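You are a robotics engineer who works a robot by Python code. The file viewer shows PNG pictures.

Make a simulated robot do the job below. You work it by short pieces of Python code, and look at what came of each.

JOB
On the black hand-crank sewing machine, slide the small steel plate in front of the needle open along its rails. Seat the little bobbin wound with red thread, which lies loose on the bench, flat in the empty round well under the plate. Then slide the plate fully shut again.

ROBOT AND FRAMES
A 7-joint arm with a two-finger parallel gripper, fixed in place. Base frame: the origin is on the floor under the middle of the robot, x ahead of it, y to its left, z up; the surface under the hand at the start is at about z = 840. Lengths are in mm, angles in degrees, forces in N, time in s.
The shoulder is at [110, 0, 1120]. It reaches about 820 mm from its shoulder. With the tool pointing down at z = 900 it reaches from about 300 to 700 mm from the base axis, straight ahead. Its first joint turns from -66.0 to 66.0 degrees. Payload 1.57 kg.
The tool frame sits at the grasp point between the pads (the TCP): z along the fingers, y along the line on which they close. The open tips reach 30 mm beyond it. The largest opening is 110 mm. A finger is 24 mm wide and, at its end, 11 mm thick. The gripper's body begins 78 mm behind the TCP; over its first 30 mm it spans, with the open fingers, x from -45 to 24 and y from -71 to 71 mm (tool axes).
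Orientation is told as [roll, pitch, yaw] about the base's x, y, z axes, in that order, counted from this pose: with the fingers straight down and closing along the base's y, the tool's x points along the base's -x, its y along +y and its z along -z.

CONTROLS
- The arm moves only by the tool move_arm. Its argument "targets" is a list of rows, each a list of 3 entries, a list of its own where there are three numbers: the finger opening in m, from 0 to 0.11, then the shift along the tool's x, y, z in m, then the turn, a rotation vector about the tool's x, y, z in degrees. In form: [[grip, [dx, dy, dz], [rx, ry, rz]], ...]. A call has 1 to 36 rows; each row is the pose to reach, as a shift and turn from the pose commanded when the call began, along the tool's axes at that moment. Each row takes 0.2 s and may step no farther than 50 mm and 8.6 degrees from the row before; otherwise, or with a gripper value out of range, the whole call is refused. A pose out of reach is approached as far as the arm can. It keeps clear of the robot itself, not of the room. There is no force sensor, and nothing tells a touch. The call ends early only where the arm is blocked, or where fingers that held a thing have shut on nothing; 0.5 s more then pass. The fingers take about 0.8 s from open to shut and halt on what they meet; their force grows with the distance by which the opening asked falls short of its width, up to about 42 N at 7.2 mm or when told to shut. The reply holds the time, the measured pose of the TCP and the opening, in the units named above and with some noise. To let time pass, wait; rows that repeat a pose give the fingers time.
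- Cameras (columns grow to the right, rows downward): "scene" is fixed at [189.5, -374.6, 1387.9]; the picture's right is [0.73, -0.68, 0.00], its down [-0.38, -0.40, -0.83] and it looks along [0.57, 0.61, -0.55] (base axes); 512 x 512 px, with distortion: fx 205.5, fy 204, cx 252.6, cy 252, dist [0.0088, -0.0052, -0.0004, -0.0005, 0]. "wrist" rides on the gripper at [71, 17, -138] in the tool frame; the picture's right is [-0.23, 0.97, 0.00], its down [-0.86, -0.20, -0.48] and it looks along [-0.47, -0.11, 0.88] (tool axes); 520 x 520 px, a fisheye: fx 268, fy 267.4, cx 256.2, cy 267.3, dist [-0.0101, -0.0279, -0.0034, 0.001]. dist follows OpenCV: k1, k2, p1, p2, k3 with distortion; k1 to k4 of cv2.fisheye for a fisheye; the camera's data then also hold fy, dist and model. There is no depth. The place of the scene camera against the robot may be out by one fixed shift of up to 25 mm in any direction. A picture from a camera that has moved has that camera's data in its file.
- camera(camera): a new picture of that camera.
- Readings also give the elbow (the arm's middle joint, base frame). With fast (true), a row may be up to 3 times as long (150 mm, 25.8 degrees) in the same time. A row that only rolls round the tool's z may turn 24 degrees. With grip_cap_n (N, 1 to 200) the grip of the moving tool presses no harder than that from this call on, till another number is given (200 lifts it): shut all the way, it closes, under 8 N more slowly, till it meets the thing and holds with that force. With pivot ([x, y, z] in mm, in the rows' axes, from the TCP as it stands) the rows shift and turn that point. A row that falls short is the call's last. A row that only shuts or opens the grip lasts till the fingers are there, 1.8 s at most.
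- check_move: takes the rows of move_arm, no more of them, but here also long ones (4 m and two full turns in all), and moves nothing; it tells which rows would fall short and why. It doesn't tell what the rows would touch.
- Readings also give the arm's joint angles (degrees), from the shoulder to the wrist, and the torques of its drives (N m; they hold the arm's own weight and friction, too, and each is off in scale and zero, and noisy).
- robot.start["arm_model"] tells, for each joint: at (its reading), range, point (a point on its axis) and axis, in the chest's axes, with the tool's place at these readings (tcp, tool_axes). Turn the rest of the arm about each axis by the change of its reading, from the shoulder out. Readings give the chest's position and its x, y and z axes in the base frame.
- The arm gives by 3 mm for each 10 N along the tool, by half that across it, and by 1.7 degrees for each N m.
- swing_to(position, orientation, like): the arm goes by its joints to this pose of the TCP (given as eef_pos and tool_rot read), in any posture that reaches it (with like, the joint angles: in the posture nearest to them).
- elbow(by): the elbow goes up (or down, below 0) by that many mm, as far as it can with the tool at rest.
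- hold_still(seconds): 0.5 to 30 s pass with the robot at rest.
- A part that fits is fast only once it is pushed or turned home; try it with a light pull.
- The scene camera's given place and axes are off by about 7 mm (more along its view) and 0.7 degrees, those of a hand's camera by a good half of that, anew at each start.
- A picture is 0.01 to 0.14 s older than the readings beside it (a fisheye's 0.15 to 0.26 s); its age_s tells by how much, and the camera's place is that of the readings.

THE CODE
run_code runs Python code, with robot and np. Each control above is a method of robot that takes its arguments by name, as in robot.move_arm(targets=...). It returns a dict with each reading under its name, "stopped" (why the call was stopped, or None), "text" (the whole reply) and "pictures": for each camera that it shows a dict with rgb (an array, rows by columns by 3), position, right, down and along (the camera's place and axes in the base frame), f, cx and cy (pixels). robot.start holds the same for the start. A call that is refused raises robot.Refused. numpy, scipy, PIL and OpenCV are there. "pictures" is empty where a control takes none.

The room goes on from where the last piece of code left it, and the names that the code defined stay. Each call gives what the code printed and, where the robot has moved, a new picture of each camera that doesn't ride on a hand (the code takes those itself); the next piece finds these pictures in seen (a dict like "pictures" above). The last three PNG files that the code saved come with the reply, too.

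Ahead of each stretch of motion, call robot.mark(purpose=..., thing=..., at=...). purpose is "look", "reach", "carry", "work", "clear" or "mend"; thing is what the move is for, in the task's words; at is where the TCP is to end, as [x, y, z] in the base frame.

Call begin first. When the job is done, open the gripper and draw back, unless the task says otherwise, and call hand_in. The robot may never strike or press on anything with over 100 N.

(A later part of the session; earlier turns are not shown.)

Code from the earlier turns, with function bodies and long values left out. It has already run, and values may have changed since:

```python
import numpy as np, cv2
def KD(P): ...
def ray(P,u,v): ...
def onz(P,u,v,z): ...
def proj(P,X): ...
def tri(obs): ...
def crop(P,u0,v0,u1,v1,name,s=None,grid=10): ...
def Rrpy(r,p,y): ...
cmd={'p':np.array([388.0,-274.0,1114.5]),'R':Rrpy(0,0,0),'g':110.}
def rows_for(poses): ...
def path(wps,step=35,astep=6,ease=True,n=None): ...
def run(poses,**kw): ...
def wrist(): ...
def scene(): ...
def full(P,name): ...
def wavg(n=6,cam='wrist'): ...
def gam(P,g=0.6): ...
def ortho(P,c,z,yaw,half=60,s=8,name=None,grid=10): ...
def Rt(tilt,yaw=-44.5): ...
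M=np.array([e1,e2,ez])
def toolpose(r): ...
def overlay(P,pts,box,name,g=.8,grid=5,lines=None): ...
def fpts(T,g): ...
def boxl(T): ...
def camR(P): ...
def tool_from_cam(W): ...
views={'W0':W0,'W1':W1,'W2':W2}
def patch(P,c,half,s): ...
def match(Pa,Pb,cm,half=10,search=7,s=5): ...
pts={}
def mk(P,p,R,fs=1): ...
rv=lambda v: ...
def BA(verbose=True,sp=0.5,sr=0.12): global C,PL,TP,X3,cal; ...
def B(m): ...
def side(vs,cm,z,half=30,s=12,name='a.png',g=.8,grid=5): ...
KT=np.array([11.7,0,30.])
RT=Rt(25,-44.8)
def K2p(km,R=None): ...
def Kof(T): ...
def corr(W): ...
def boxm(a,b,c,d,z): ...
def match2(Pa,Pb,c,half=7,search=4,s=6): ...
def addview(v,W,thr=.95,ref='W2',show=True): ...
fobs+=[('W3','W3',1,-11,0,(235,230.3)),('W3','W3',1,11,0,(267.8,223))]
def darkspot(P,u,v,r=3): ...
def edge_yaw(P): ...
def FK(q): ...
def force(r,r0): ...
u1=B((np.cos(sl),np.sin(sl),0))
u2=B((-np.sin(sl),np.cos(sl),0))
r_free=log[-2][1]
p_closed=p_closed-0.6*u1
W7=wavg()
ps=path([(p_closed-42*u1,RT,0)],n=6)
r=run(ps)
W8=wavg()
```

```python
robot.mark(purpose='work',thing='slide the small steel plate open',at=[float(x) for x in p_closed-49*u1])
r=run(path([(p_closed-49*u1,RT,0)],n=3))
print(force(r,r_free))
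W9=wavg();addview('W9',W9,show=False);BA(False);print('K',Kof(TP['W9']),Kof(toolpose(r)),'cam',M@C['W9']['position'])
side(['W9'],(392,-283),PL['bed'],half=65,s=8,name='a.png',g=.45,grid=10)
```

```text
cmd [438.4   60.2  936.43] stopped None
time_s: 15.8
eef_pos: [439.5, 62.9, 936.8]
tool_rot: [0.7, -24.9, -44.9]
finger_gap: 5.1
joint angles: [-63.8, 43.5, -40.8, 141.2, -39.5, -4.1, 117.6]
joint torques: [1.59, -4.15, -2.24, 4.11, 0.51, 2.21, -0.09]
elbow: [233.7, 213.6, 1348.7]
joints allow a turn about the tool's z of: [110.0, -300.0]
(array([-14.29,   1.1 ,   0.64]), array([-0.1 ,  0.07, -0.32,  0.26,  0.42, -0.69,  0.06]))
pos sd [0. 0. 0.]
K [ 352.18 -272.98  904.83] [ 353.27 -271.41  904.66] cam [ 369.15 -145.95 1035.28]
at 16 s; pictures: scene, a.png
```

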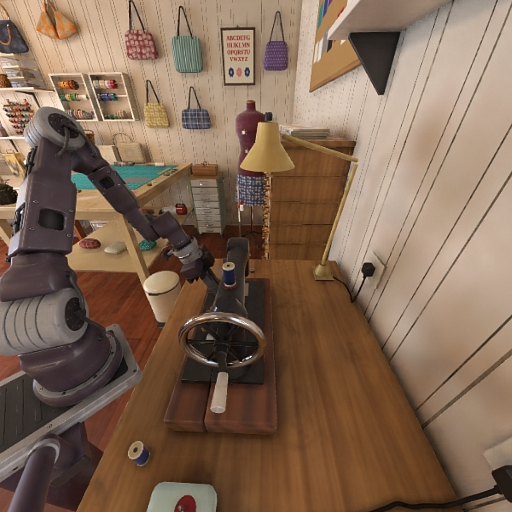

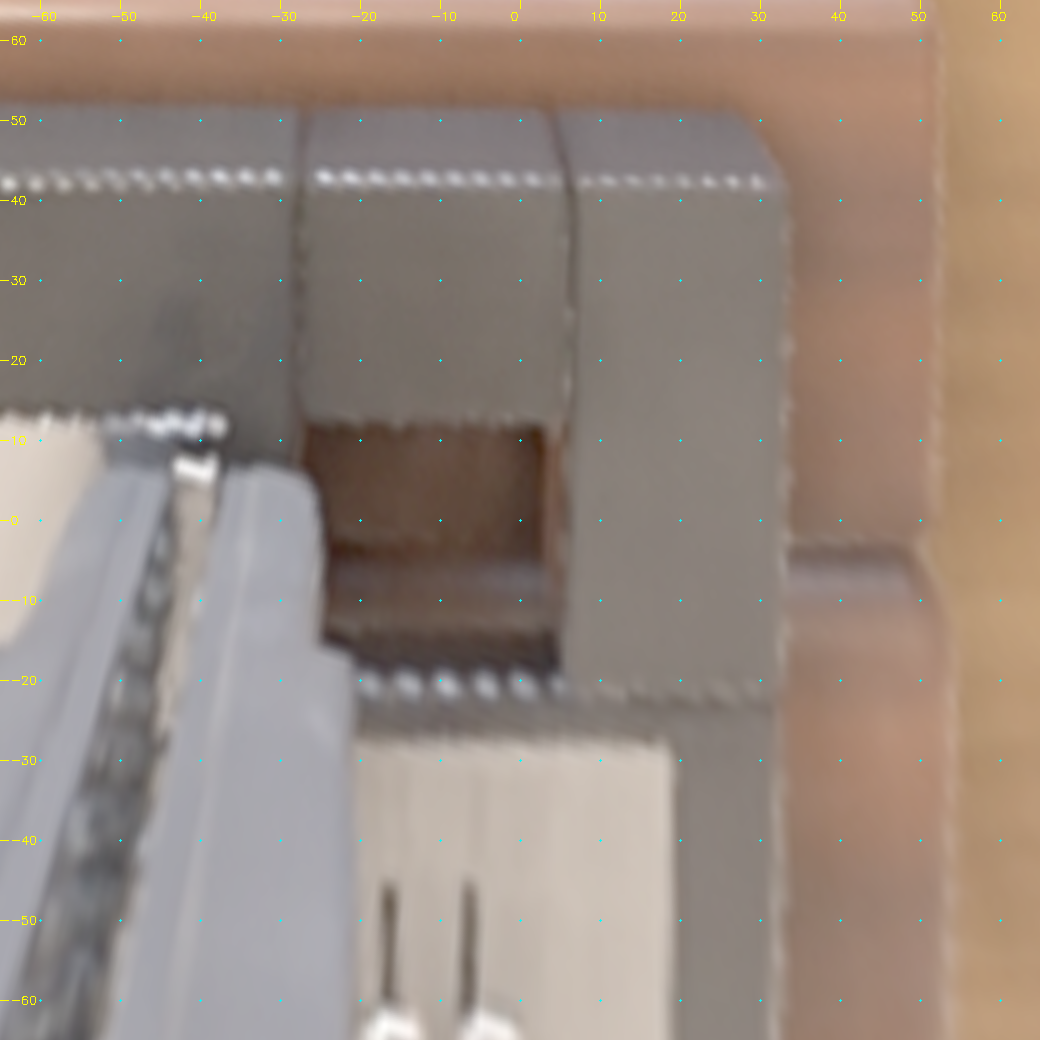

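```python
print('lamp base',M@onz(C['S'],323,274,845))
for z in (1200,1230,1260,1290): print(z,M@onz(C['S'],243,166,z),M@onz(C['S'],296,167,z))
for z in (1080,1090,1100): print(z,M@onz(C['S'],246,237.5,z),M@onz(C['W0'],503,307,z))
print(PL,M@X3['bob'])
for v in views: print(v,[n for n in pts if v in pts[n][1]],Kof(TP[v]))
RB=Rt(26,-45.0)
bob=M@X3['bob']
Kg=np.array([bob[0]+1.3,bob[1]+3+.7,bob[2]-6-.7])
hov=Kg+np.array([0,10,24])
rel=p_closed-44.6*u1
ps1=[(rel,RT,0),(rel,RT,20)]
save=dict(cmd);cmd.update(p=rel,g=20.)
ps2=path([(K2p((360,-268,930)),RT,24),(K2p((470,-266,945)),RT,34),(K2p((525,-298,925),RB),RB,38),(K2p(hov,RB),RB,40)],step=28)
cmd.update(save)
for p in ps2: print(Kof(p),p[2])
print(robot.check_move(targets=rows_for(ps1+ps2+[(K2p(Kg,RB),RB,40)]))['text'])
```

```text
lamp base [ 534.02 -664.77  845.  ]
1200 [ 824.69 -332.21 1200.  ] [ 809.31 -556.46 1200.  ]
1230 [ 662.13 -343.59 1230.  ] [ 649.41 -529.11 1230.  ]
1260 [ 499.56 -354.97 1260.  ] [ 489.5  -501.77 1260.  ]
1290 [ 337.   -366.34 1290.  ] [ 329.59 -474.42 1290.  ]
1080 [ 408.29 -365.06 1080.  ] [ 402.76 -369.12 1080.  ]
1090 [ 390.42 -366.19 1090.  ] [ 382.08 -371.17 1090.  ]
1100 [ 372.54 -367.31 1100.  ] [ 361.39 -373.23 1100.  ]
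{'bed': np.float64(901.1272918713975), 'np': np.float64(902.5819243223334), 'bench': np.float64(839.279533425452)} [ 550.15 -377.53  851.85]
W0 ['np_bl', 'np_br', 'bob', 'spool', 'benchc', 'bedrb'] [  68.28 -459.99 1084.13]
W1 ['fl0', 'fl1', 'fl2', 'st0', 'st1', 'st2', 'st3', 'np_l', 'np_r', 'ch_l', 'ch_r', 'bedc', 'benchc'] [ 400.52 -185.71 1010.59]
W2 ['fl0', 'fl1', 'fl2', 'st0', 'st1', 'st2', 'st3', 'np_l', 'np_r', 'np_bl', 'np_br', 'ch_l', 'ch_r', 'bedc', 'bob', 'fl3', 'fl4', 'fl5', 'fl6', 'fl7'] [ 378.34 -250.88  935.88]
W3 ['fl0', 'fl1', 'fl2', 'st0', 'st1', 'st2', 'st3', 'ch_l', 'ch_r', 'bob', 'fl3', 'fl4', 'fl5', 'fl6', 'fl7'] [ 395.66 -270.8   917.42]
W4 ['fl0', 'fl1', 'fl2', 'st0', 'st1', 'st2', 'st3', 'np_l', 'fl3', 'fl4', 'fl5', 'fl6', 'fl7'] [ 397.31 -273.59  904.83]
W5 ['fl0', 'fl1', 'fl2', 'st0', 'st1', 'st2', 'st3', 'np_l', 'fl3', 'fl4', 'fl5', 'fl6', 'fl7'] [ 397.35 -273.63  904.72]
W6 ['fl0', 'fl1', 'fl2', 'st0', 'st1', 'st2', 'st3', 'np_l', 'fl3', 'fl4', 'fl5', 'fl6', 'fl7'] [ 397.15 -273.34  904.76]
W7 ['fl0', 'fl1', 'fl2', 'st0', 'st1', 'st2', 'st3', 'np_l', 'fl3', 'fl4', 'fl5', 'fl6', 'fl7'] [ 393.1  -273.57  904.8 ]
W8 ['fl0', 'fl1', 'fl2', 'st0', 'st1', 'st2', 'st3', 'np_br', 'fl3', 'fl4', 'fl5', 'fl6', 'fl7'] [ 358.69 -273.04  904.9 ]
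W9 ['fl0', 'fl1', 'fl2', 'st0', 'st1', 'st2', 'st3', 'np_br', 'fl3', 'fl4', 'fl5', 'fl6', 'fl7'] [ 352.18 -272.98  904.83]
[ 356.67 -270.76  919.22] 21.899674538795306
[ 360.78 -267.43  930.7 ] 24.22745725431698
[ 372.49 -263.46  935.55] 26.005645866056167
[ 394.6  -260.37  939.79] 28.01577212280481
[ 423.9  -259.4   942.93] 30.19985161331055
[ 454.08 -261.93  944.68] 32.499899926321014
[ 478.1  -269.31  944.35] 34.57337870829739
[ 501.74 -280.97  937.42] 36.1493133188297
[ 521.82 -294.95  927.11] 37.686495438939076
[ 534.85 -309.66  916.41] 38.421791593400705
[ 543.66 -324.85  903.96] 38.916170130407714
[ 548.79 -339.64  891.05] 39.35350499006776
[ 551.05 -352.99  879.02] 39.7195352530441
[ 551.45 -363.83  869.15] 40.0
every row is in reach
at 16 s; pictures: scene
```

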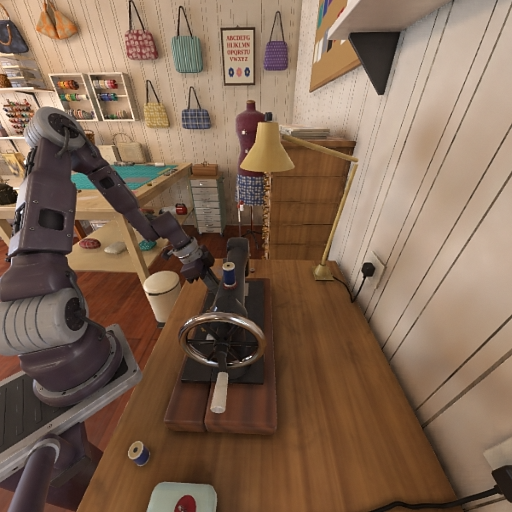

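```python
robot.mark(purpose='clear',thing='small steel plate, now open',at=[float(x) for x in rel])
r=run(ps1)
robot.mark(purpose='reach',thing='bobbin wound with red thread',at=[float(x) for x in K2p(Kg,RB)])
r=run(ps2)
W10=wavg();full(W10,'wrist.png')
print('K',Kof(tool_from_cam(W10)),Kof(toolpose(r)))
def circ(cm,rad): return np.array([B((cm[0]+rad*np.cos(a),cm[1]+rad*np.sin(a),cm[2])) for a in np.linspace(0,2*np.pi,49)])
overlay(corr(W10),[],(200,175,300,275),'a.png',lines=[circ(bob,10.3),circ(bob-[0,0,12],10.3)],grid=10)
side([corr(W10)],(382,-288),PL['bed'],half=60,s=8,name='b.png',g=.5,grid=10)
```

```text
cmd [441.51  63.31 936.43] stopped None
time_s: 16.8
eef_pos: [441.4, 62.7, 935.3]
tool_rot: [0.2, -24.9, -44.7]
finger_gap: 20.2
joint angles: [-63.2, 43.2, -39.8, 140.5, -39.9, -2.7, 117.8]
joint torques: [0.36, -5.94, -1.73, -1.44, 0.2, 0.21, 0.04]
elbow: [234.1, 209.7, 1349.3]
joints allow a turn about the tool's z of: [110.0, -300.0]
cmd [644.15 140.17 901.24] stopped None
time_s: 20.1
eef_pos: [644.7, 139.3, 901.7]
tool_rot: [0.1, -25.8, -45.2]
finger_gap: 37.9
joint angles: [-31.7, 60.9, -5.2, 78.0, -33.4, 39.0, 100.5]
joint torques: [-0.31, -10.83, -1.13, -3.58, -0.74, -0.09, 0.04]
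elbow: [371.2, 157.3, 1261.2]
joints allow a turn about the tool's z of: [120.0, -290.0]
pos sd [0. 0. 0.]
K [ 550.53 -364.21  869.94] [ 551.25 -364.72  869.6 ]
a.png scale 10 origin 200 175
at 20 s; pictures: scene, wrist.png, a.png, b.png
```

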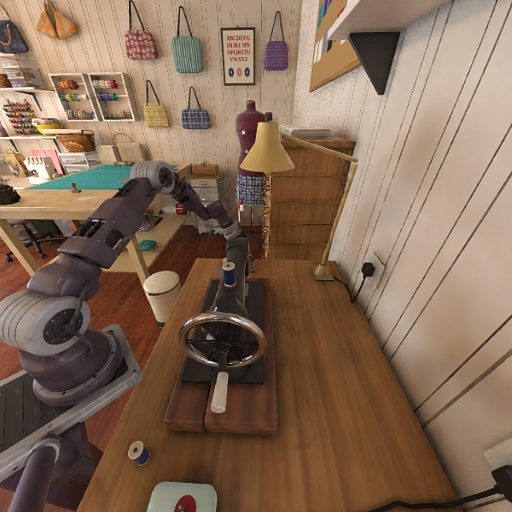

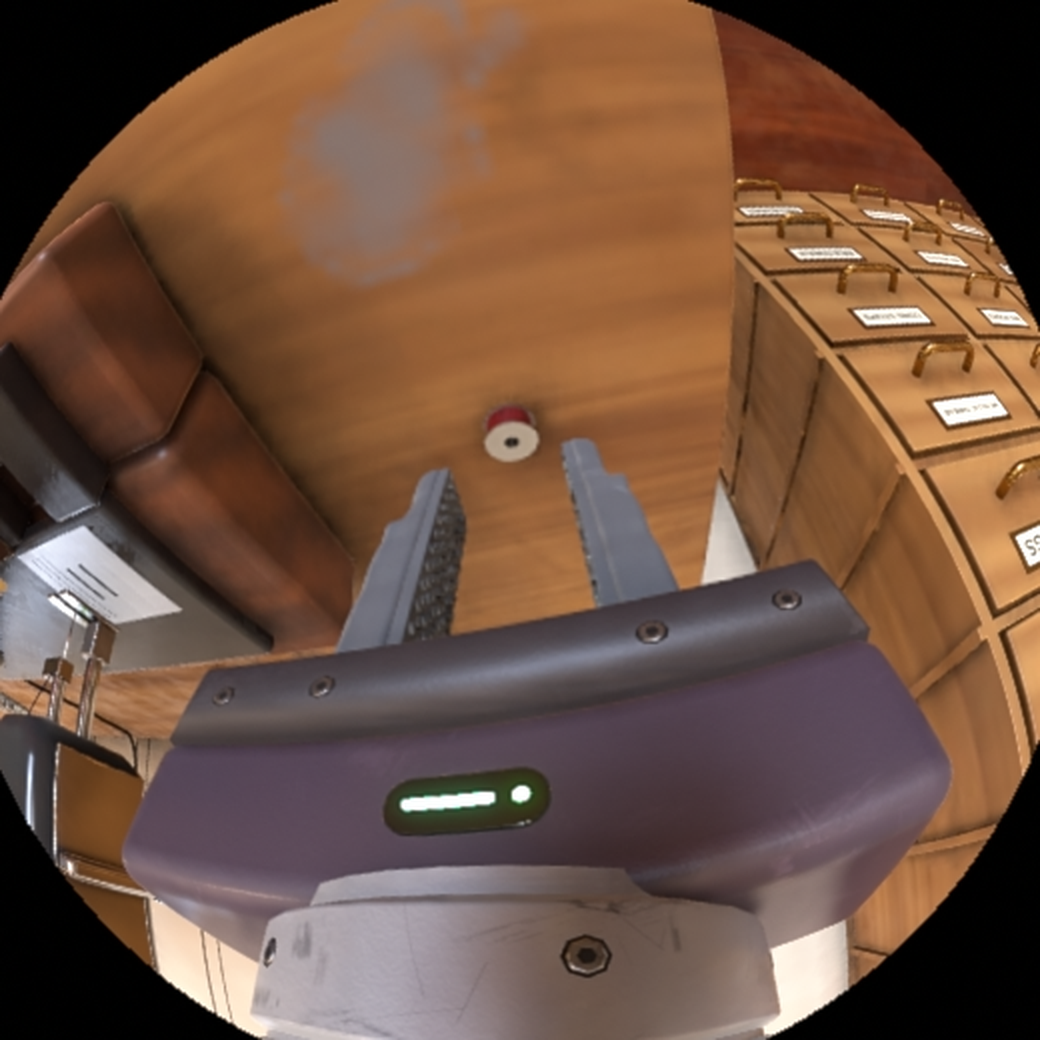

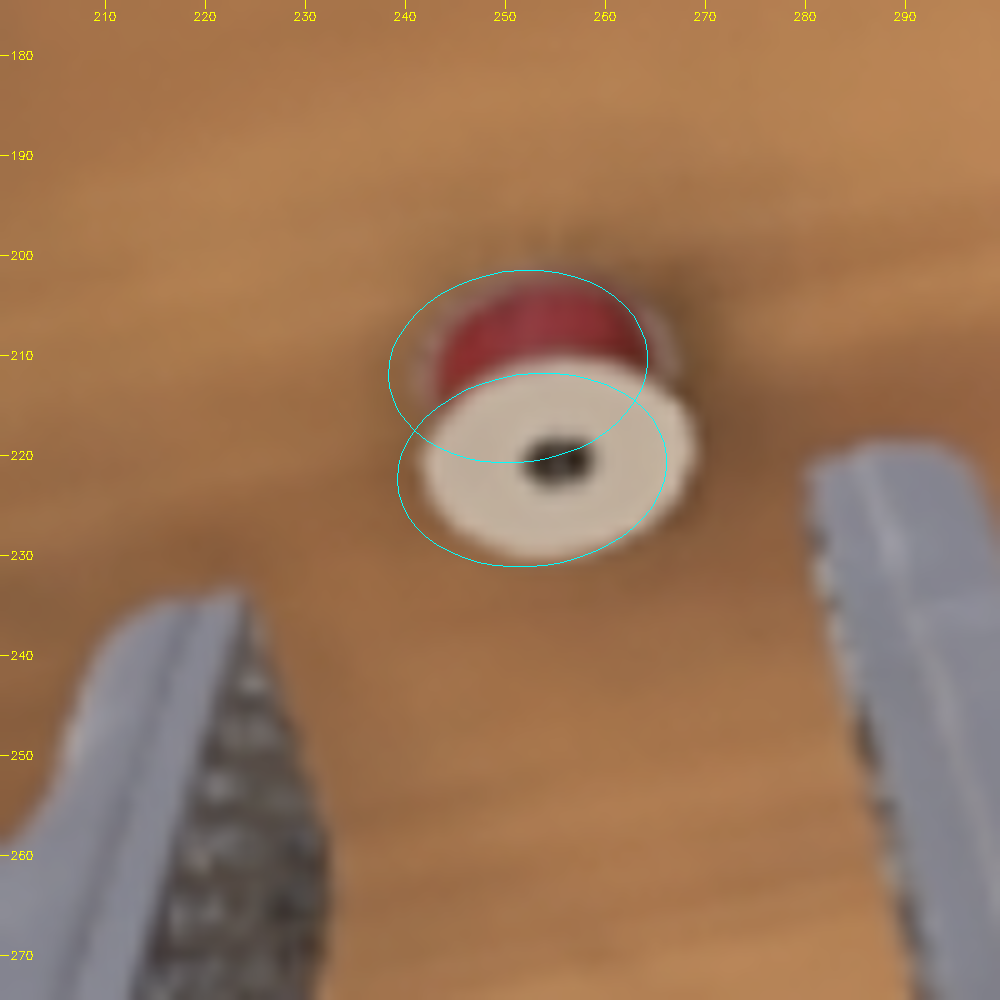

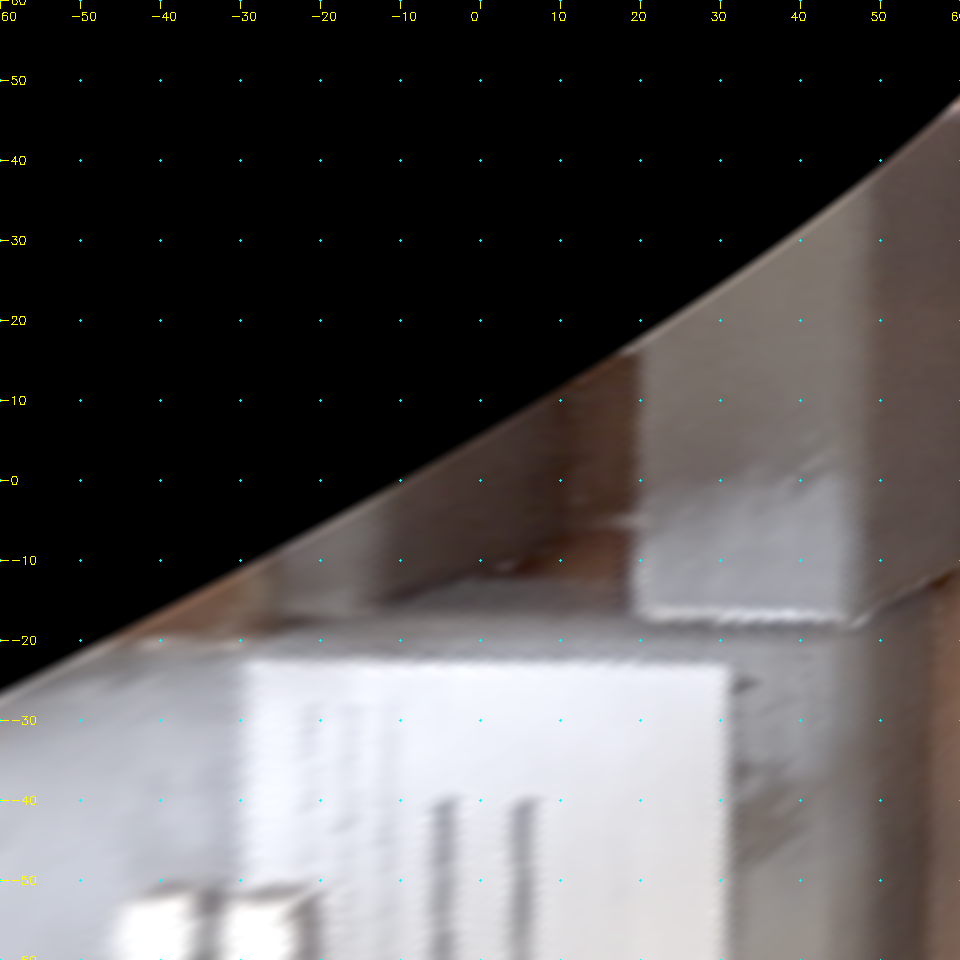

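```python
addview('W10',W10,thr=.93)
pts['bob'][1]['W10']=(255.4,220.5)
for v in ('W4','W7','W8','W9'):
    u,w=proj(C[v],X3['bob'])[0];pts['bob'][1][v]=darkspot(views[v],round(u),round(w),2);print(v,u,w,pts['bob'][1][v])
P10=corr(W10)
for n,xy in dict(np_l=(-29.5,-22.3),np_r=(31,-22.9)).items():
    pts[n][1]['W10']=proj(P10,B((382+xy[0],-288+xy[1],PL['bed'])))[0]
fobs+=[('W10','W10',1,-18.95,0,(224.2,233)),('W10','W10',1,18.95,0,(280,220.5))]
# feed-dog slot fronts
pts['sl1']=('np',{'W10':proj(P10,B((382-4.3,-288-39.7,PL['bed'])))[0],'W9':proj(C['W9'],B((392-16.4,-283-45,PL['bed'])))[0],'W2':(263.7,256.6)})
pts['sl2']=('np',{'W10':proj(P10,B((382+5.6,-288-39.7,PL['bed'])))[0],'W9':proj(C['W9'],B((392-6.4,-283-45,PL['bed'])))[0],'W2':(273.6,254.4)})
BA();bob=M@X3['bob'];print('bob',bob,'K',Kof(TP['W10']))
overlay(C['W10'],[],(225,190,285,250),'a.png',lines=[circ(bob,10.3),circ([bob[0],bob[1],PL['bench']],10.3)],grid=10)
print([ (n,(M@X3[n]).round(1).tolist()) for n in X3 if n[:2] in('np','sl','ch')])
```

```text
[('st1', 0.993, [1.2, 0.2]), ('st2', 0.993, [1.3, 0.5]), ('np_br', 0.971, [4.2, 1.3])]
W4 396.81576481960076 230.84697979331025 (np.float64(396.75), np.float64(230.55))
W7 399.33259005474326 230.28431900430064 (np.float64(399.15), np.float64(230.15))
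W8 422.46596112014873 225.87485086848926 (np.float64(422.35), np.float64(225.75))
W9 425.74721666942696 224.5011905238821 (np.float64(425.65), np.float64(224.45))
S rms 0.24 []
W0 rms 0.17 []
W1 rms 0.21 []
W2 rms 0.17 []
W3 rms 0.06 []
W4 rms 0.08 []
W5 rms 0.06 []
W6 rms 0.11 []
W7 rms 0.08 []
W8 rms 0.08 []
W9 rms 0.13 []
W10 rms 0.1 []
f W10 W10 1 18.95 [-1.34  0.35]
wrist [-0.12  0.49 -2.39 -0.01 -0.04  0.22] sd [0.59 0.44 0.75 0.12 0.16 0.12] 
scene [ 12.69  12.08 -13.3    0.13  -0.11  -0.13] f,w,t [-0.05 11.62 10.41]
{'bed': 901.02, 'np': 901.59, 'bench': 839.01} [0.73 0.57 0.79]
W0 [ 0.23 -0.28  0.02  0.04 -0.03 -0.22] tcp(m) [  76.33 -468.69 1114.07]
W1 [-0.01 -0.85  0.1  -0.12 -0.09  0.01] tcp(m) [ 400.91 -197.31 1040.75]
W2 [-0.22  0.6  -0.1   0.16  0.18  0.11] tcp(m) [ 378.41 -248.94  968.  ]
W3 [-0.6   0.21 -0.47  0.03 -0.01 -0.02] tcp(m) [ 395.99 -268.7   949.47]
W4 [-0.83 -0.12 -0.77  0.02 -0.01 -0.03] tcp(m) [ 397.54 -271.47  936.86]
W5 [-0.41 -0.22  0.    0.01  0.01 -0.02] tcp(m) [ 398.09 -271.43  936.74]
W6 [ 0.48 -0.48  0.36  0.01  0.06  0.19] tcp(m) [ 397.26 -270.84  936.76]
W7 [ 2.37  1.15  0.08  0.03 -0.08  0.03] tcp(m) [ 393.2  -271.51  936.86]
W8 [ 1.65  1.6  -0.14  0.05 -0.04  0.04] tcp(m) [ 358.71 -271.02  936.97]
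W9 [-0.14 -0.25  0.37 -0.23  0.1  -0.12] tcp(m) [ 352.09 -270.84  936.95]
W10 [-0.68 -0.45  0.44 -0.03 -0.01 -0.09] tcp(m) [ 549.75 -361.57  902.48]
bob [ 551.2  -378.42  850.44] K [ 549.71 -364.05  870.38]
a.png scale 16 origin 225 190
[('np_l', [351.0, -309.6, 901.6]), ('np_r', [411.1, -310.7, 901.4]), ('np_bl', [349.8, -370.7, 901.8]), ('np_br', [410.8, -371.4, 901.6]), ('ch_l', [365.6, -240.9, 901.1]), ('ch_r', [399.0, -240.9, 901.0]), ('sl1', [375.9, -327.4, 901.5]), ('sl2', [385.9, -327.4, 901.5])]
at 20 s; pictures: a.png
```

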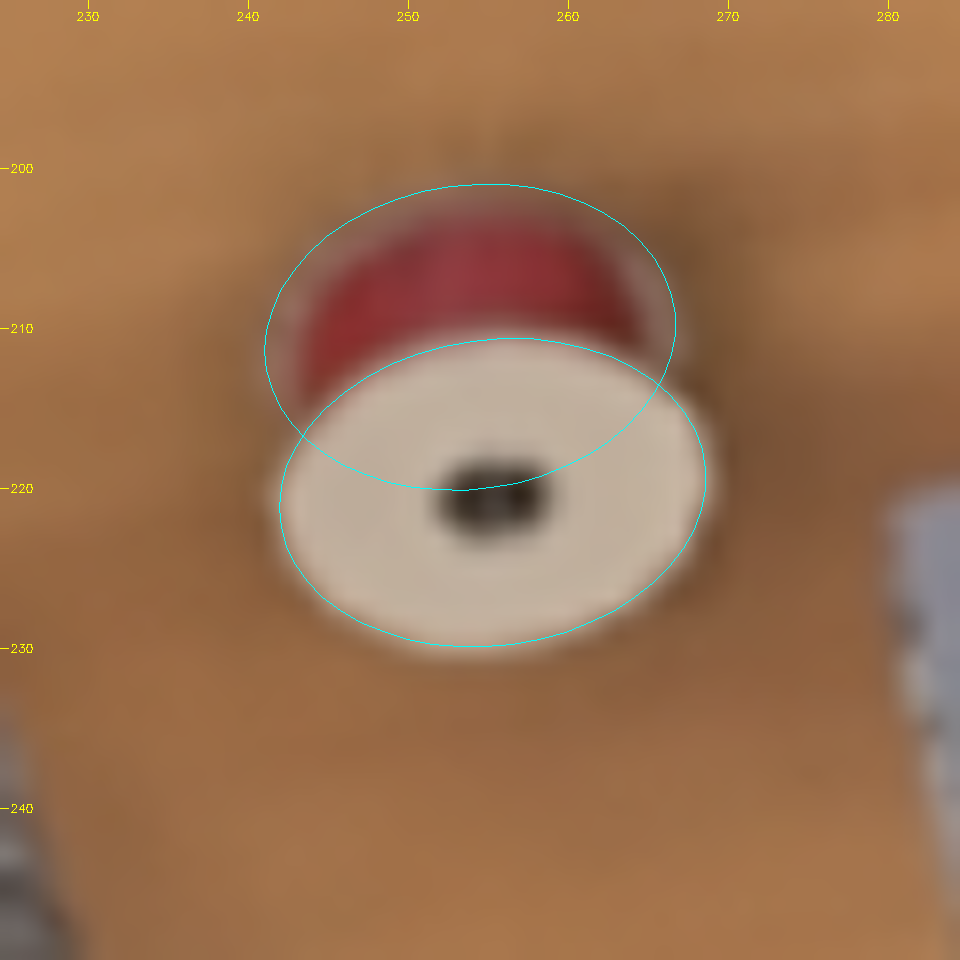

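```python
Kg=np.array([552.3,-375.3,844.0]);pg=K2p(Kg,RB)
robot.mark(purpose='reach',thing='bobbin wound with red thread',at=[float(x) for x in pg])
ps=path([(pg,RB,32)],n=4)+[(pg,RB,32),(pg,RB,0)]
r=run(ps,grip_cap_n=10)
W11=wavg();addview('W11',W11,ref='W10');BA(False);print('K',Kof(TP['W11']),Kof(toolpose(r)))
overlay(C['W11'],[],(215,190,295,270),'a.png',lines=[circ(bob,10.5),circ([bob[0],bob[1],PL['bench']],10.5)],grid=10)
```

```text
cmd [652.93 132.74 876.09] stopped None
time_s: 22.4
eef_pos: [653.5, 133.1, 876.6]
tool_rot: [0.1, -25.8, -45.2]
finger_gap: 19.5
joint angles: [-30.0, 64.6, -4.4, 76.0, -35.6, 37.3, 101.8]
joint torques: [0.19, -10.49, -0.76, -4.12, -0.6, 0.05, -0.02]
elbow: [382.4, 153.9, 1240.7]
joints allow a turn about the tool's z of: [120.0, -290.0]
pos sd [0. 0. 0.]
[('st1', 0.994, [0.5, 0.8]), ('st2', 0.997, [0.5, 1.2]), ('np_r', 0.989, [3.2, 2.0]), ('np_br', 0.995, [3.0, 3.2])]
K [ 550.54 -375.92  843.86] [ 553.   -375.34  844.5 ]
a.png scale 12 origin 215 190
at 22 s; pictures: scene, a.png
```

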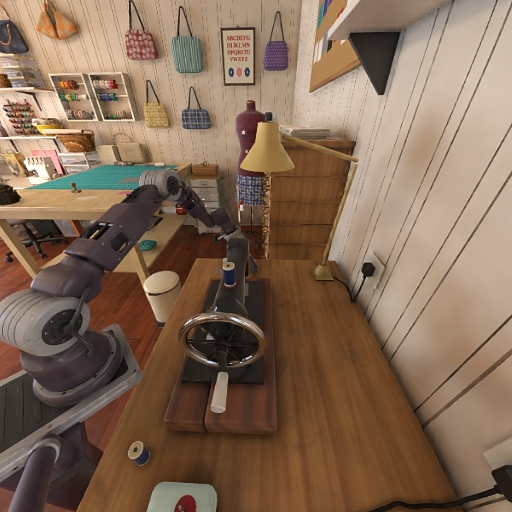

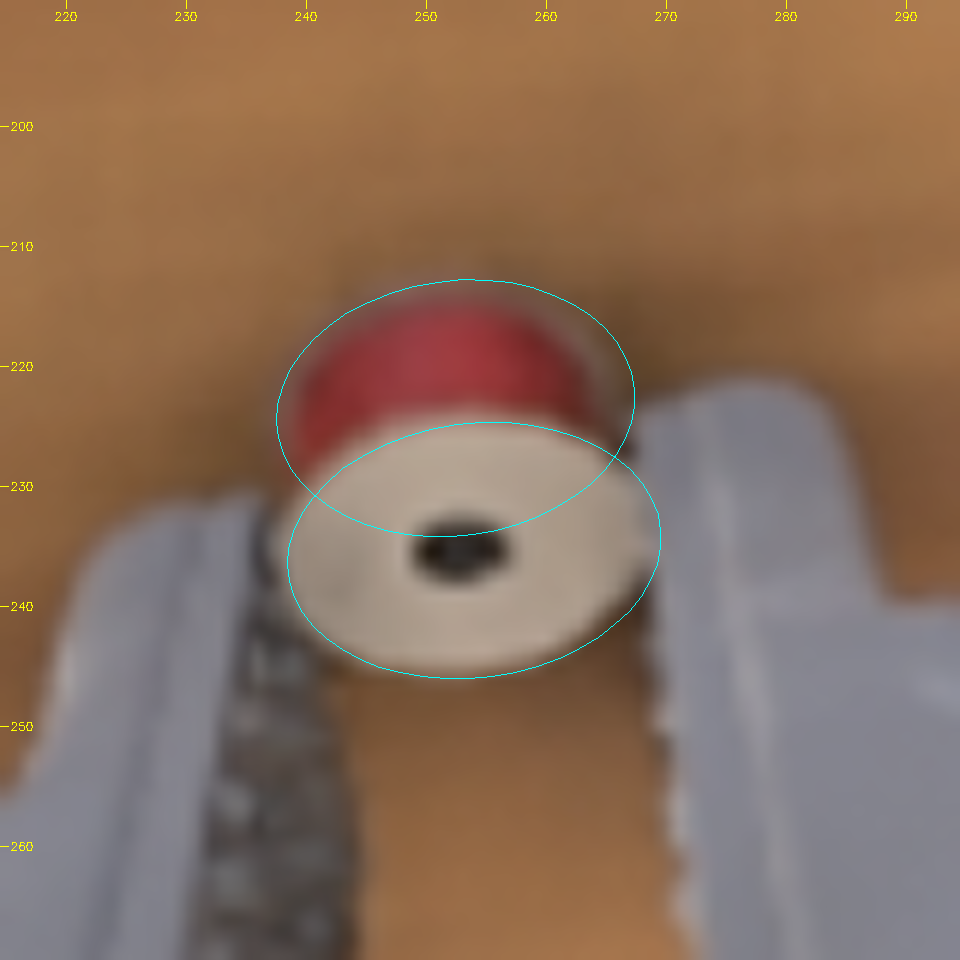

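```python
bz=(M@X3['bob'])[2]
bt=TP['W11'][1].T@(onz(C['W11'],252.9,235.3,bz)-TP['W11'][0]);print('bobbin top in tool',bt,'rel K',M@(RB@(bt-KT)),PL)
side(['W8','W9'],(382,-288),PL['bed'],half=30,s=12,name='b.png',g=.45,grid=5)
well=np.array([381.6,-287.6,PL['bed']])
dK=M@(RB@(bt-KT))
Kw=np.array([well[0]-dK[0],well[1]-dK[1],PL['bed']+1.0]);print('K at release',Kw)
Kh=Kw+np.array([0.8,1.0,11])
ps=path([(K2p((550,-362,880),RB),RB,0),(K2p((522,-302,922),RB),RB,0),(K2p((470,-276,932),RB),RB,0),(K2p((402,-278,926),RB),RB,0),(K2p(Kh,RB),RB,0)],step=22)
for p in ps: print(Kof(p))
print(robot.check_move(targets=rows_for(ps))['text'])
```

```text
bobbin top in tool [ 7.09 -0.01 25.28] rel K [-0.03 -2.07  6.26] {'bed': np.float64(901.0413157894546), 'np': np.float64(901.390861494481), 'bench': np.float64(838.9227488836441)}
K at release [ 381.63 -285.53  902.04]
[ 552.35 -372.82  854.43]
[ 551.65 -368.59  866.9 ]
[ 550.1  -362.4   879.37]
[ 547.33 -352.52  891.07]
[ 542.32 -337.63  902.79]
[ 534.66 -320.28  913.27]
[ 524.08 -304.26  921.05]
[ 509.01 -292.15  926.27]
[ 489.41 -282.66  930.36]
[ 470.15 -276.04  932.  ]
[ 451.25 -273.09  931.49]
[ 431.69 -273.44  930.08]
[ 414.2  -275.59  928.05]
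[ 400.46 -278.37  925.61]
[ 390.08 -281.49  919.58]
[ 382.43 -284.53  913.04]
every row is in reach
at 22 s; pictures: scene, b.png
```

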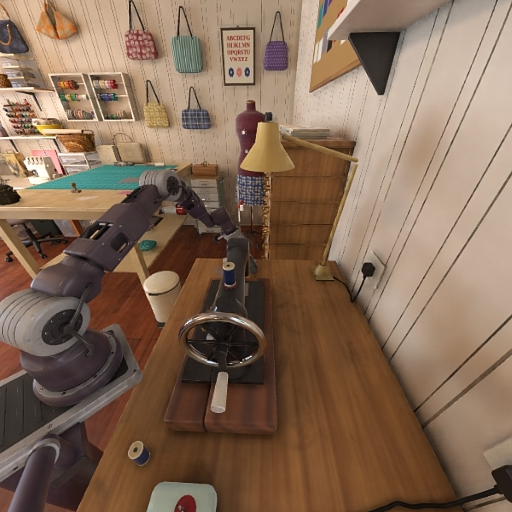

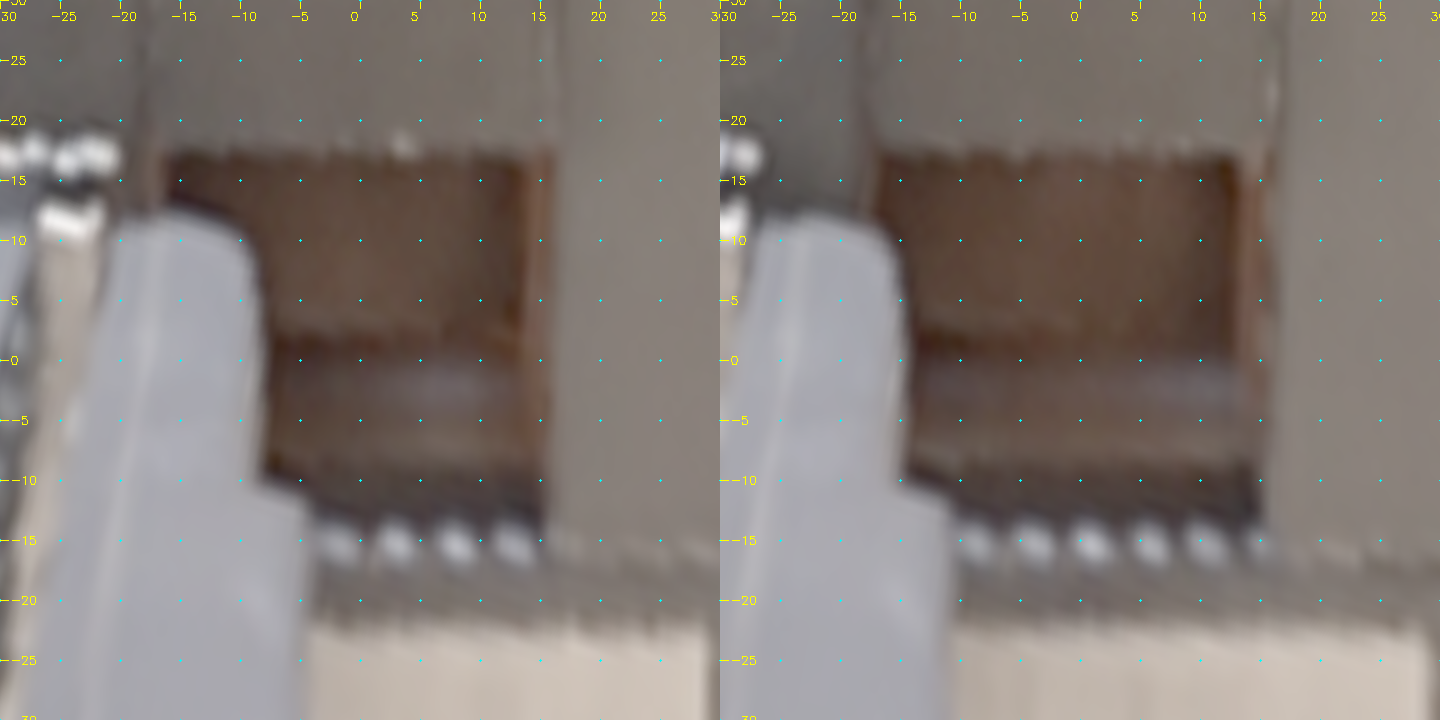

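```python
robot.mark(purpose='carry',thing='red bobbin into the well',at=[float(x) for x in K2p(Kw,RB)])
r=run(ps);r_hov=r
W12=wavg();addview('W12',W12,ref='W3',show=False);BA(False);print('K',Kof(TP['W12']),Kof(tool_from_cam(W12)),Kof(toolpose(r)))
bnow=M@(TP['W12'][0]+TP['W12'][1]@bt);print('bobbin top',bnow)
overlay(C['W12'],[],(200,170,300,270),'a.png',lines=[circ(bnow,10.5),circ(bnow-[0,0,11.5],10.5),boxm(365,398,-271,-304,PL['bed'])],grid=10,g=.6)
S=wavg(6,'scene');crop(gam(S,.6),170,220,270,320,'b.png')
```

```text
cmd [469.13  75.21 945.13] stopped None
time_s: 26.1
eef_pos: [468.7, 75.5, 945.9]
tool_rot: [0.2, -25.8, -45.2]
finger_gap: 19.5
joint angles: [-57.8, 40.9, -33.2, 133.3, -40.2, 6.5, 117.7]
joint torques: [-0.02, -6.01, -1.47, -1.88, 0.01, 0.21, 0.03]
elbow: [252.5, 192.0, 1359.4]
joints allow a turn about the tool's z of: [100.0, -330.0]
pos sd [0. 0. 0.]
K [ 381.83 -284.38  914.23] [ 382.33 -285.24  912.8 ] [ 382.44 -283.91  913.8 ]
bobbin top [ 381.79 -286.49  920.47]
a.png scale 10 origin 200 170
pos sd [0. 0. 0.]
b.png scale 10 origin 170 220
at 26 s; pictures: scene, a.png, b.png
```

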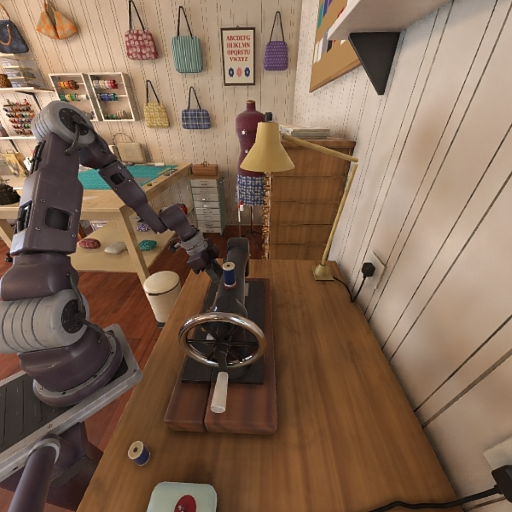

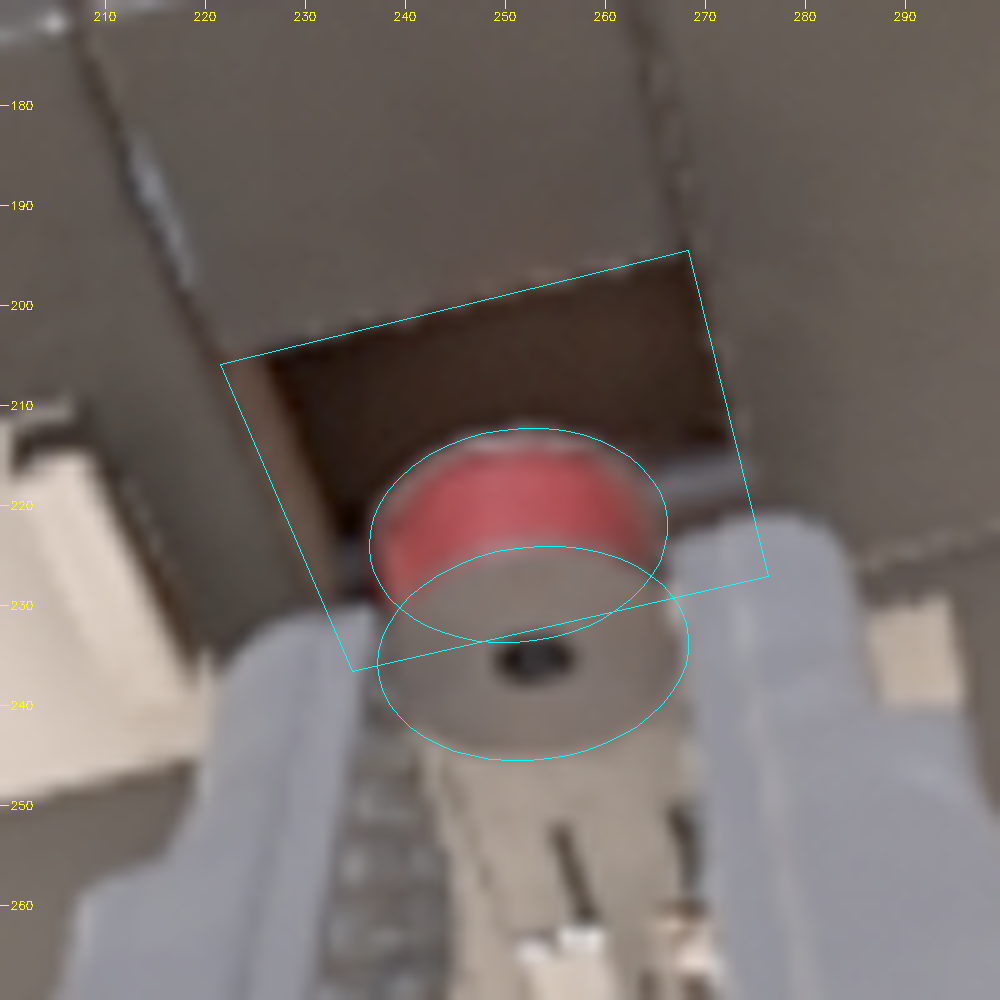

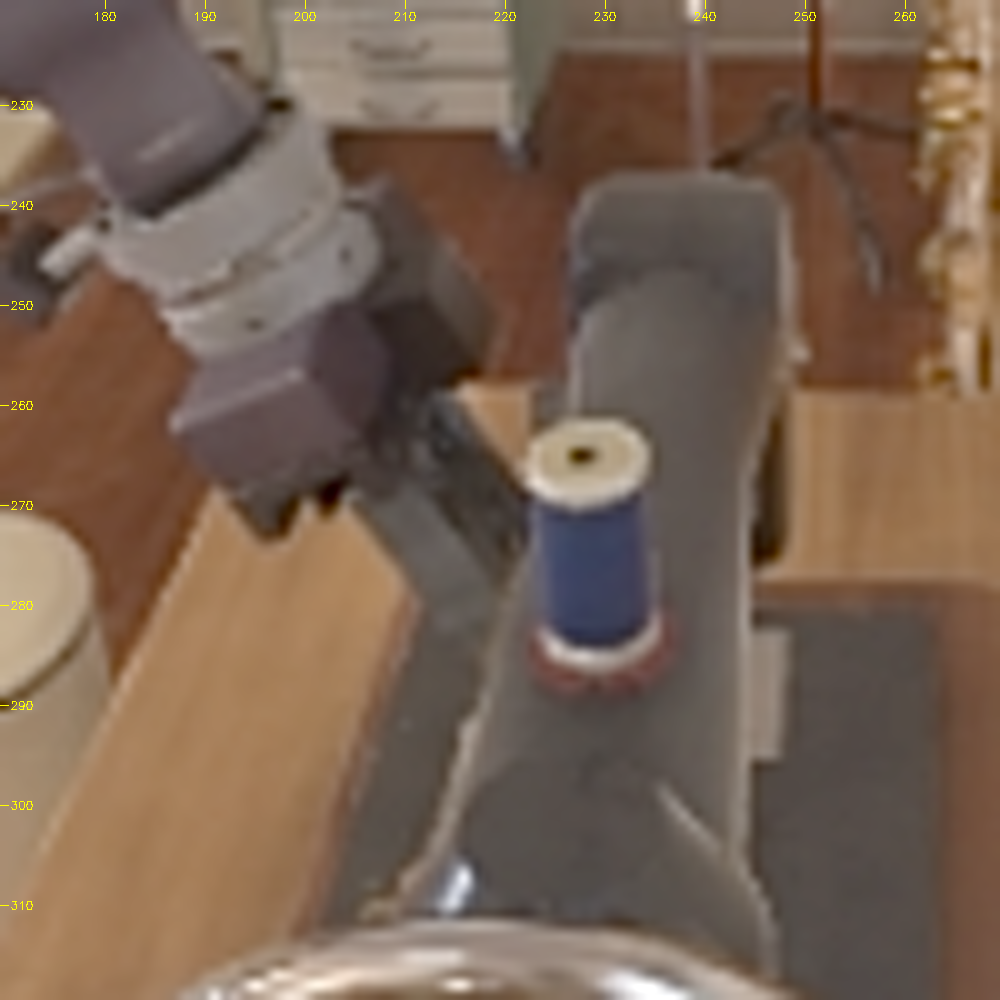

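```python
pw=K2p((382.4,-285.4,901.0),RB)
r=run(path([(pw,RB,0)],n=4))
print(force(r,r_hov))
W13=wavg();addview('W13',W13,ref='W3',show=False);BA(False);print('K',Kof(TP['W13']),Kof(tool_from_cam(W13)),Kof(toolpose(r)))
bnow=M@(TP['W13'][0]+TP['W13'][1]@bt);print('bobbin top',bnow)
overlay(C['W13'],[],(200,180,300,280),'a.png',lines=[circ(bnow,10.5),circ(bnow-[0,0,11.5],10.5),boxm(365,398,-271,-304,PL['bed'])],grid=10,g=.6)
```

```text
cmd [469.73  74.57 933.09] stopped None
time_s: 27.1
eef_pos: [469.0, 74.9, 933.9]
tool_rot: [0.1, -25.8, -45.1]
finger_gap: 19.5
joint angles: [-58.4, 43.7, -34.2, 133.3, -39.5, 3.8, 117.8]
joint torques: [-0.18, -6.38, -1.99, -1.21, 0.15, 0.1, 0.01]
elbow: [253.9, 203.3, 1346.6]
joints allow a turn about the tool's z of: [110.0, -360.0]
(array([-1.38,  1.05,  2.58]), array([-0.12,  0.03, -0.27,  0.18,  0.09, -0.45, -0.  ]))
pos sd [0. 0. 0.]
K [ 380.69 -286.    903.33] [ 382.01 -285.1   901.82] [ 382.17 -284.54  901.8 ]
bobbin top [ 380.67 -288.08  909.58]
a.png scale 10 origin 200 180
at 27 s; pictures: scene, a.png
```

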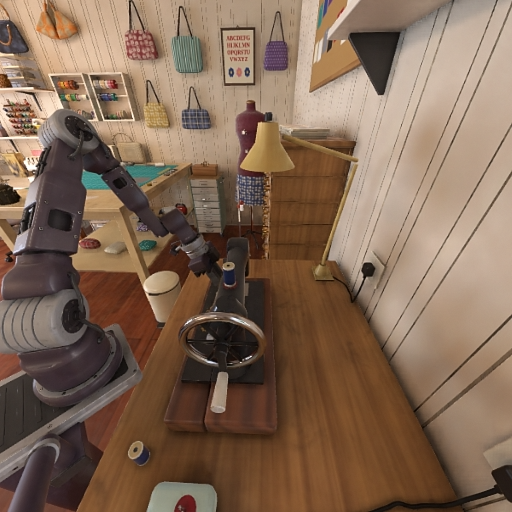

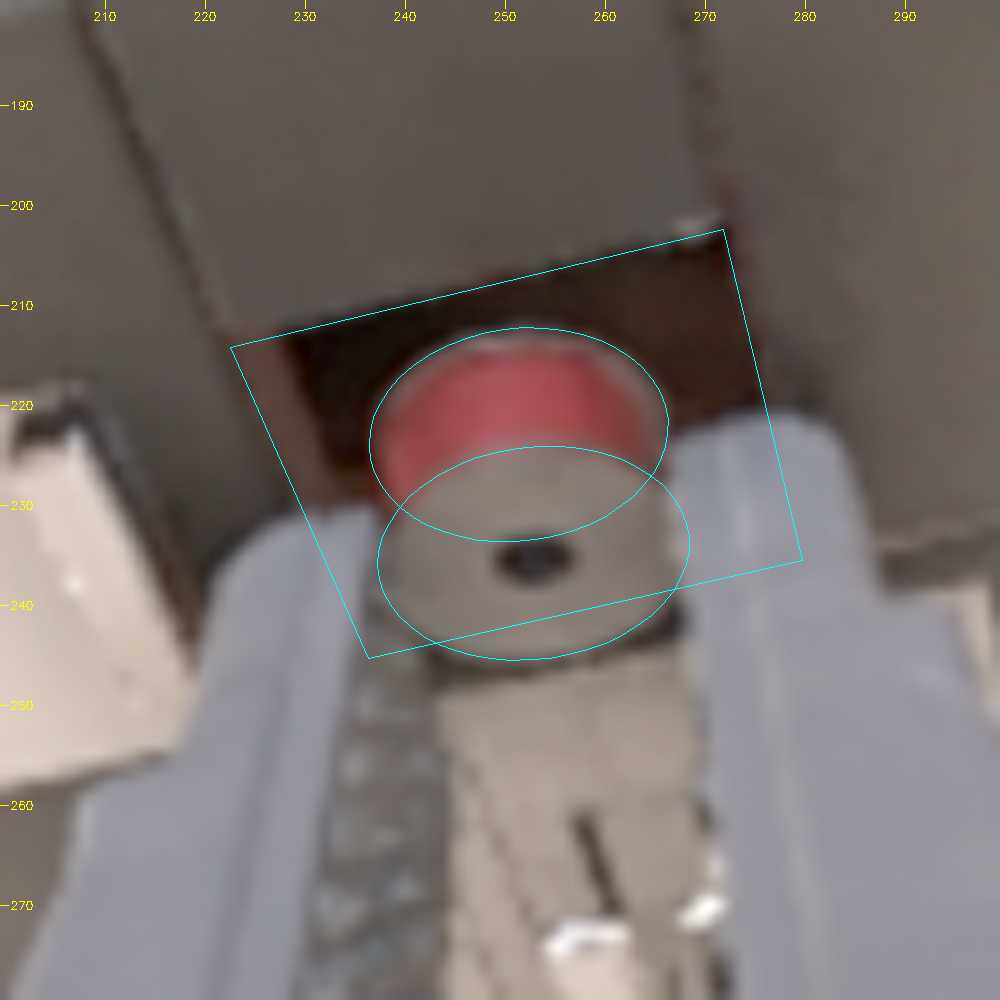

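```python
pw2=K2p((382.8,-285.2,900.1),RB)
r=run([(pw2,RB,0),(pw2,RB,25),(pw2,RB,25)])
print(force(r,r_hov))
W14=wavg();addview('W14',W14,ref='W3',show=False);BA(False);print('K',Kof(TP['W14']),Kof(tool_from_cam(W14)),Kof(toolpose(r)))
overlay(C['W14'],[],(200,180,300,280),'a.png',lines=[circ((381.4,-287.5,898),10.5),boxm(365,398,-271,-304,PL['bed'])],grid=10,g=.6)
```

```text
cmd [469.86  75.   932.19] stopped None
time_s: 28.0
eef_pos: [469.2, 75.2, 933.8]
tool_rot: [0.1, -25.8, -45.1]
finger_gap: 24.4
joint angles: [-58.4, 43.8, -34.3, 133.3, -39.5, 3.7, 117.8]
joint torques: [0.24, -5.01, -1.61, -0.43, 0.2, 0.12, 0.01]
elbow: [253.9, 203.3, 1346.6]
joints allow a turn about the tool's z of: [110.0, -360.0]
(array([-2.09,  0.07, -2.03]), array([-0.15,  0.05, -0.3 ,  0.19,  0.11, -0.48,  0.  ]))
pos sd [0. 0. 0.]
K [ 381.57 -285.3   901.61] [ 382.37 -284.95  901.75] [ 382.53 -284.47  901.7 ]
a.png scale 10 origin 200 180
at 28 s; pictures: scene, a.png
```

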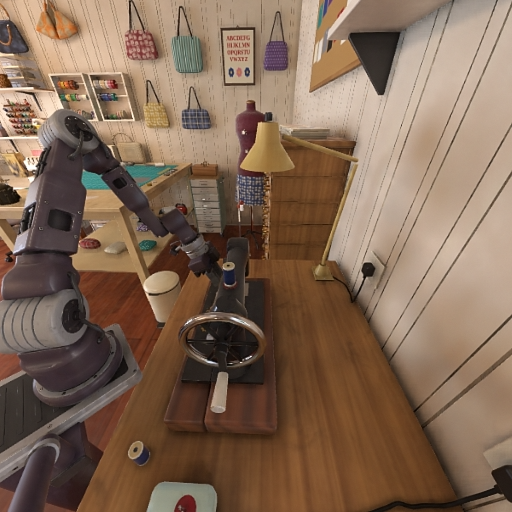

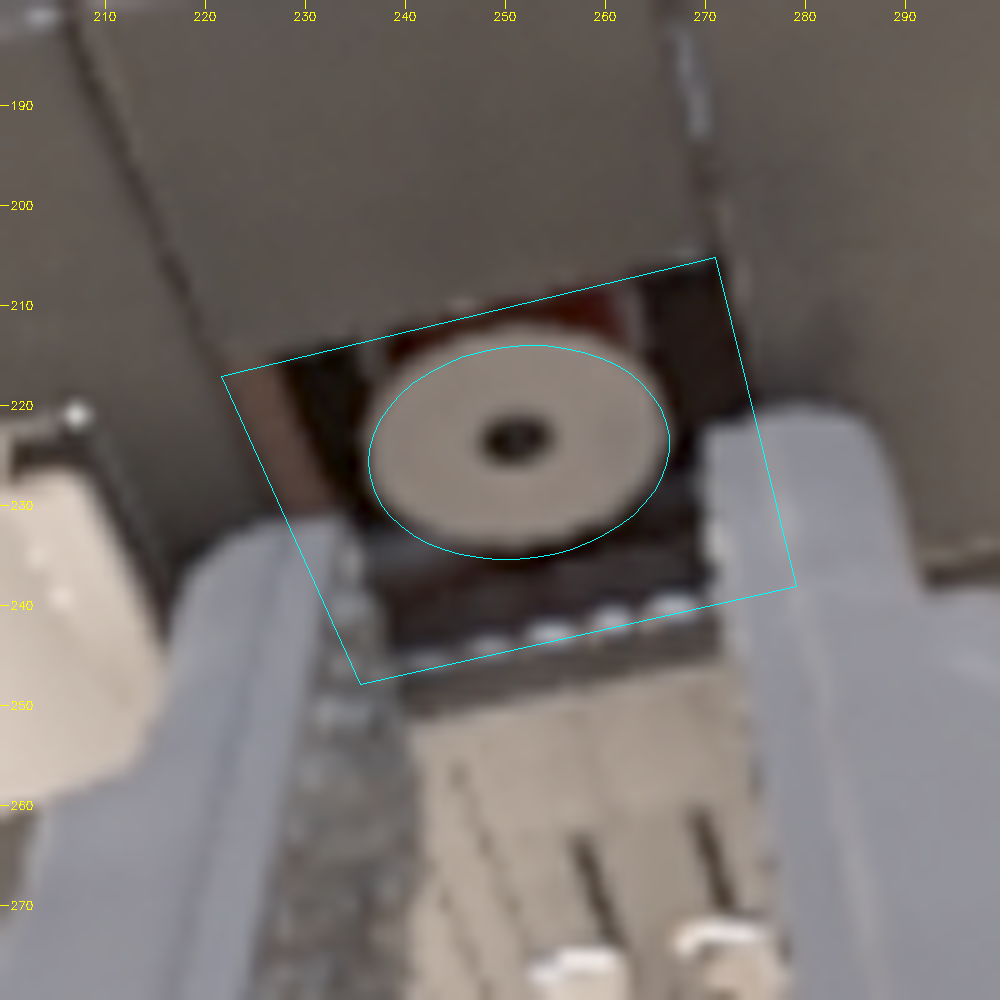

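```python
print('rib',M@onz(C['W14'],204,226.5,909.5),'bobbin',M@onz(C['W14'],251.2,223.4,897))
pr=p_closed-44.6*u1;Kr=Kof((pr,RT));print(Kr)
ps=path([(K2p((381,-280,917),RB),RB,24),(K2p((368,-274,921)),RT,22),(K2p(Kr+[0.5,1.5,13]),RT,20),(pr,RT,20)],step=9)+[(pr,RT,20),(pr,RT,0)]
for p in ps: print(Kof(p),p[2])
print(robot.check_move(targets=rows_for(ps))['text'])
```

```text
rib [ 354.31 -267.33  909.5 ] bobbin [ 381.48 -286.73  897.  ]
[ 354.6  -272.61  904.3 ]
[ 383.48 -283.98  905.53] 24.75756572348013
[ 382.96 -282.24  911.92] 24.419072582678808
[ 381.06 -280.07  916.91] 24.011965967390726
[ 375.17 -276.79  919.89] 22.94285322056987
[ 366.73 -273.6   920.95] 21.81132706999187
[ 357.68 -271.28  919.09] 20.65051144406223
[ 354.77 -271.44  915.69] 20.0
[ 354.38 -272.12  909.8 ] 20.0
[ 354.6  -272.61  904.3 ] 20.0
[ 354.6  -272.61  904.3 ] 20
[ 354.6  -272.61  904.3 ] 0
every row is in reach
at 28 s; pictures: scene
```

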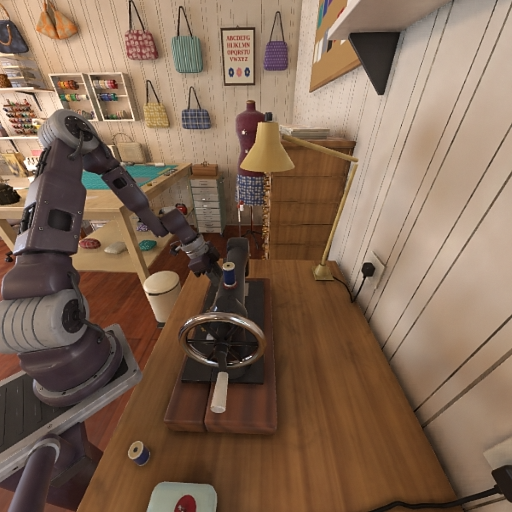

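```python
robot.mark(purpose='reach',thing='rib of the small steel slide plate',at=[float(x) for x in pr])
r=run(ps,grip_cap_n=15);r_rib=r
W15=wavg();addview('W15',W15,ref='W3',show=False);BA(False);print('K',Kof(TP['W15']),Kof(toolpose(r)))
u,w=proj(C['W15'],B((381.5,-286.7,897)))[0];d=darkspot(W15,round(u),round(w),3);print(u,w,d)
X,e=tri([(C['W14'],251.2,223.4),(C['W15'],*d)]);print('bobbin top',M@X,e)
overlay(C['W15'],[],(195,170,335,290),'a.png',lines=[circ((381.5,-286.7,897),10.5)],grid=10,g=.6)
```

```text
cmd [441.51  63.31 936.43] stopped None
time_s: 31.7
eef_pos: [442.7, 61.7, 936.0]
tool_rot: [0.0, -25.2, -44.8]
finger_gap: 5.1
joint angles: [-62.9, 43.3, -39.2, 139.9, -37.3, -1.9, 115.8]
joint torques: [0.16, -5.69, -1.92, -1.02, 0.18, 0.15, -0.04]
elbow: [235.9, 212.5, 1352.3]
joints allow a turn about the tool's z of: [110.0, -300.0]
pos sd [0. 0. 0.]
K [ 353.25 -273.99  903.94] [ 354.29 -274.7   903.87]
292.2913897578381 223.59194423351545 (np.float64(291.15), np.float64(223.75))
bobbin top [ 380.91 -290.35  893.23] [0.05886930520238222, 0.05886930520228624]
a.png scale 7 origin 195 170
at 32 s; pictures: scene, a.png
```

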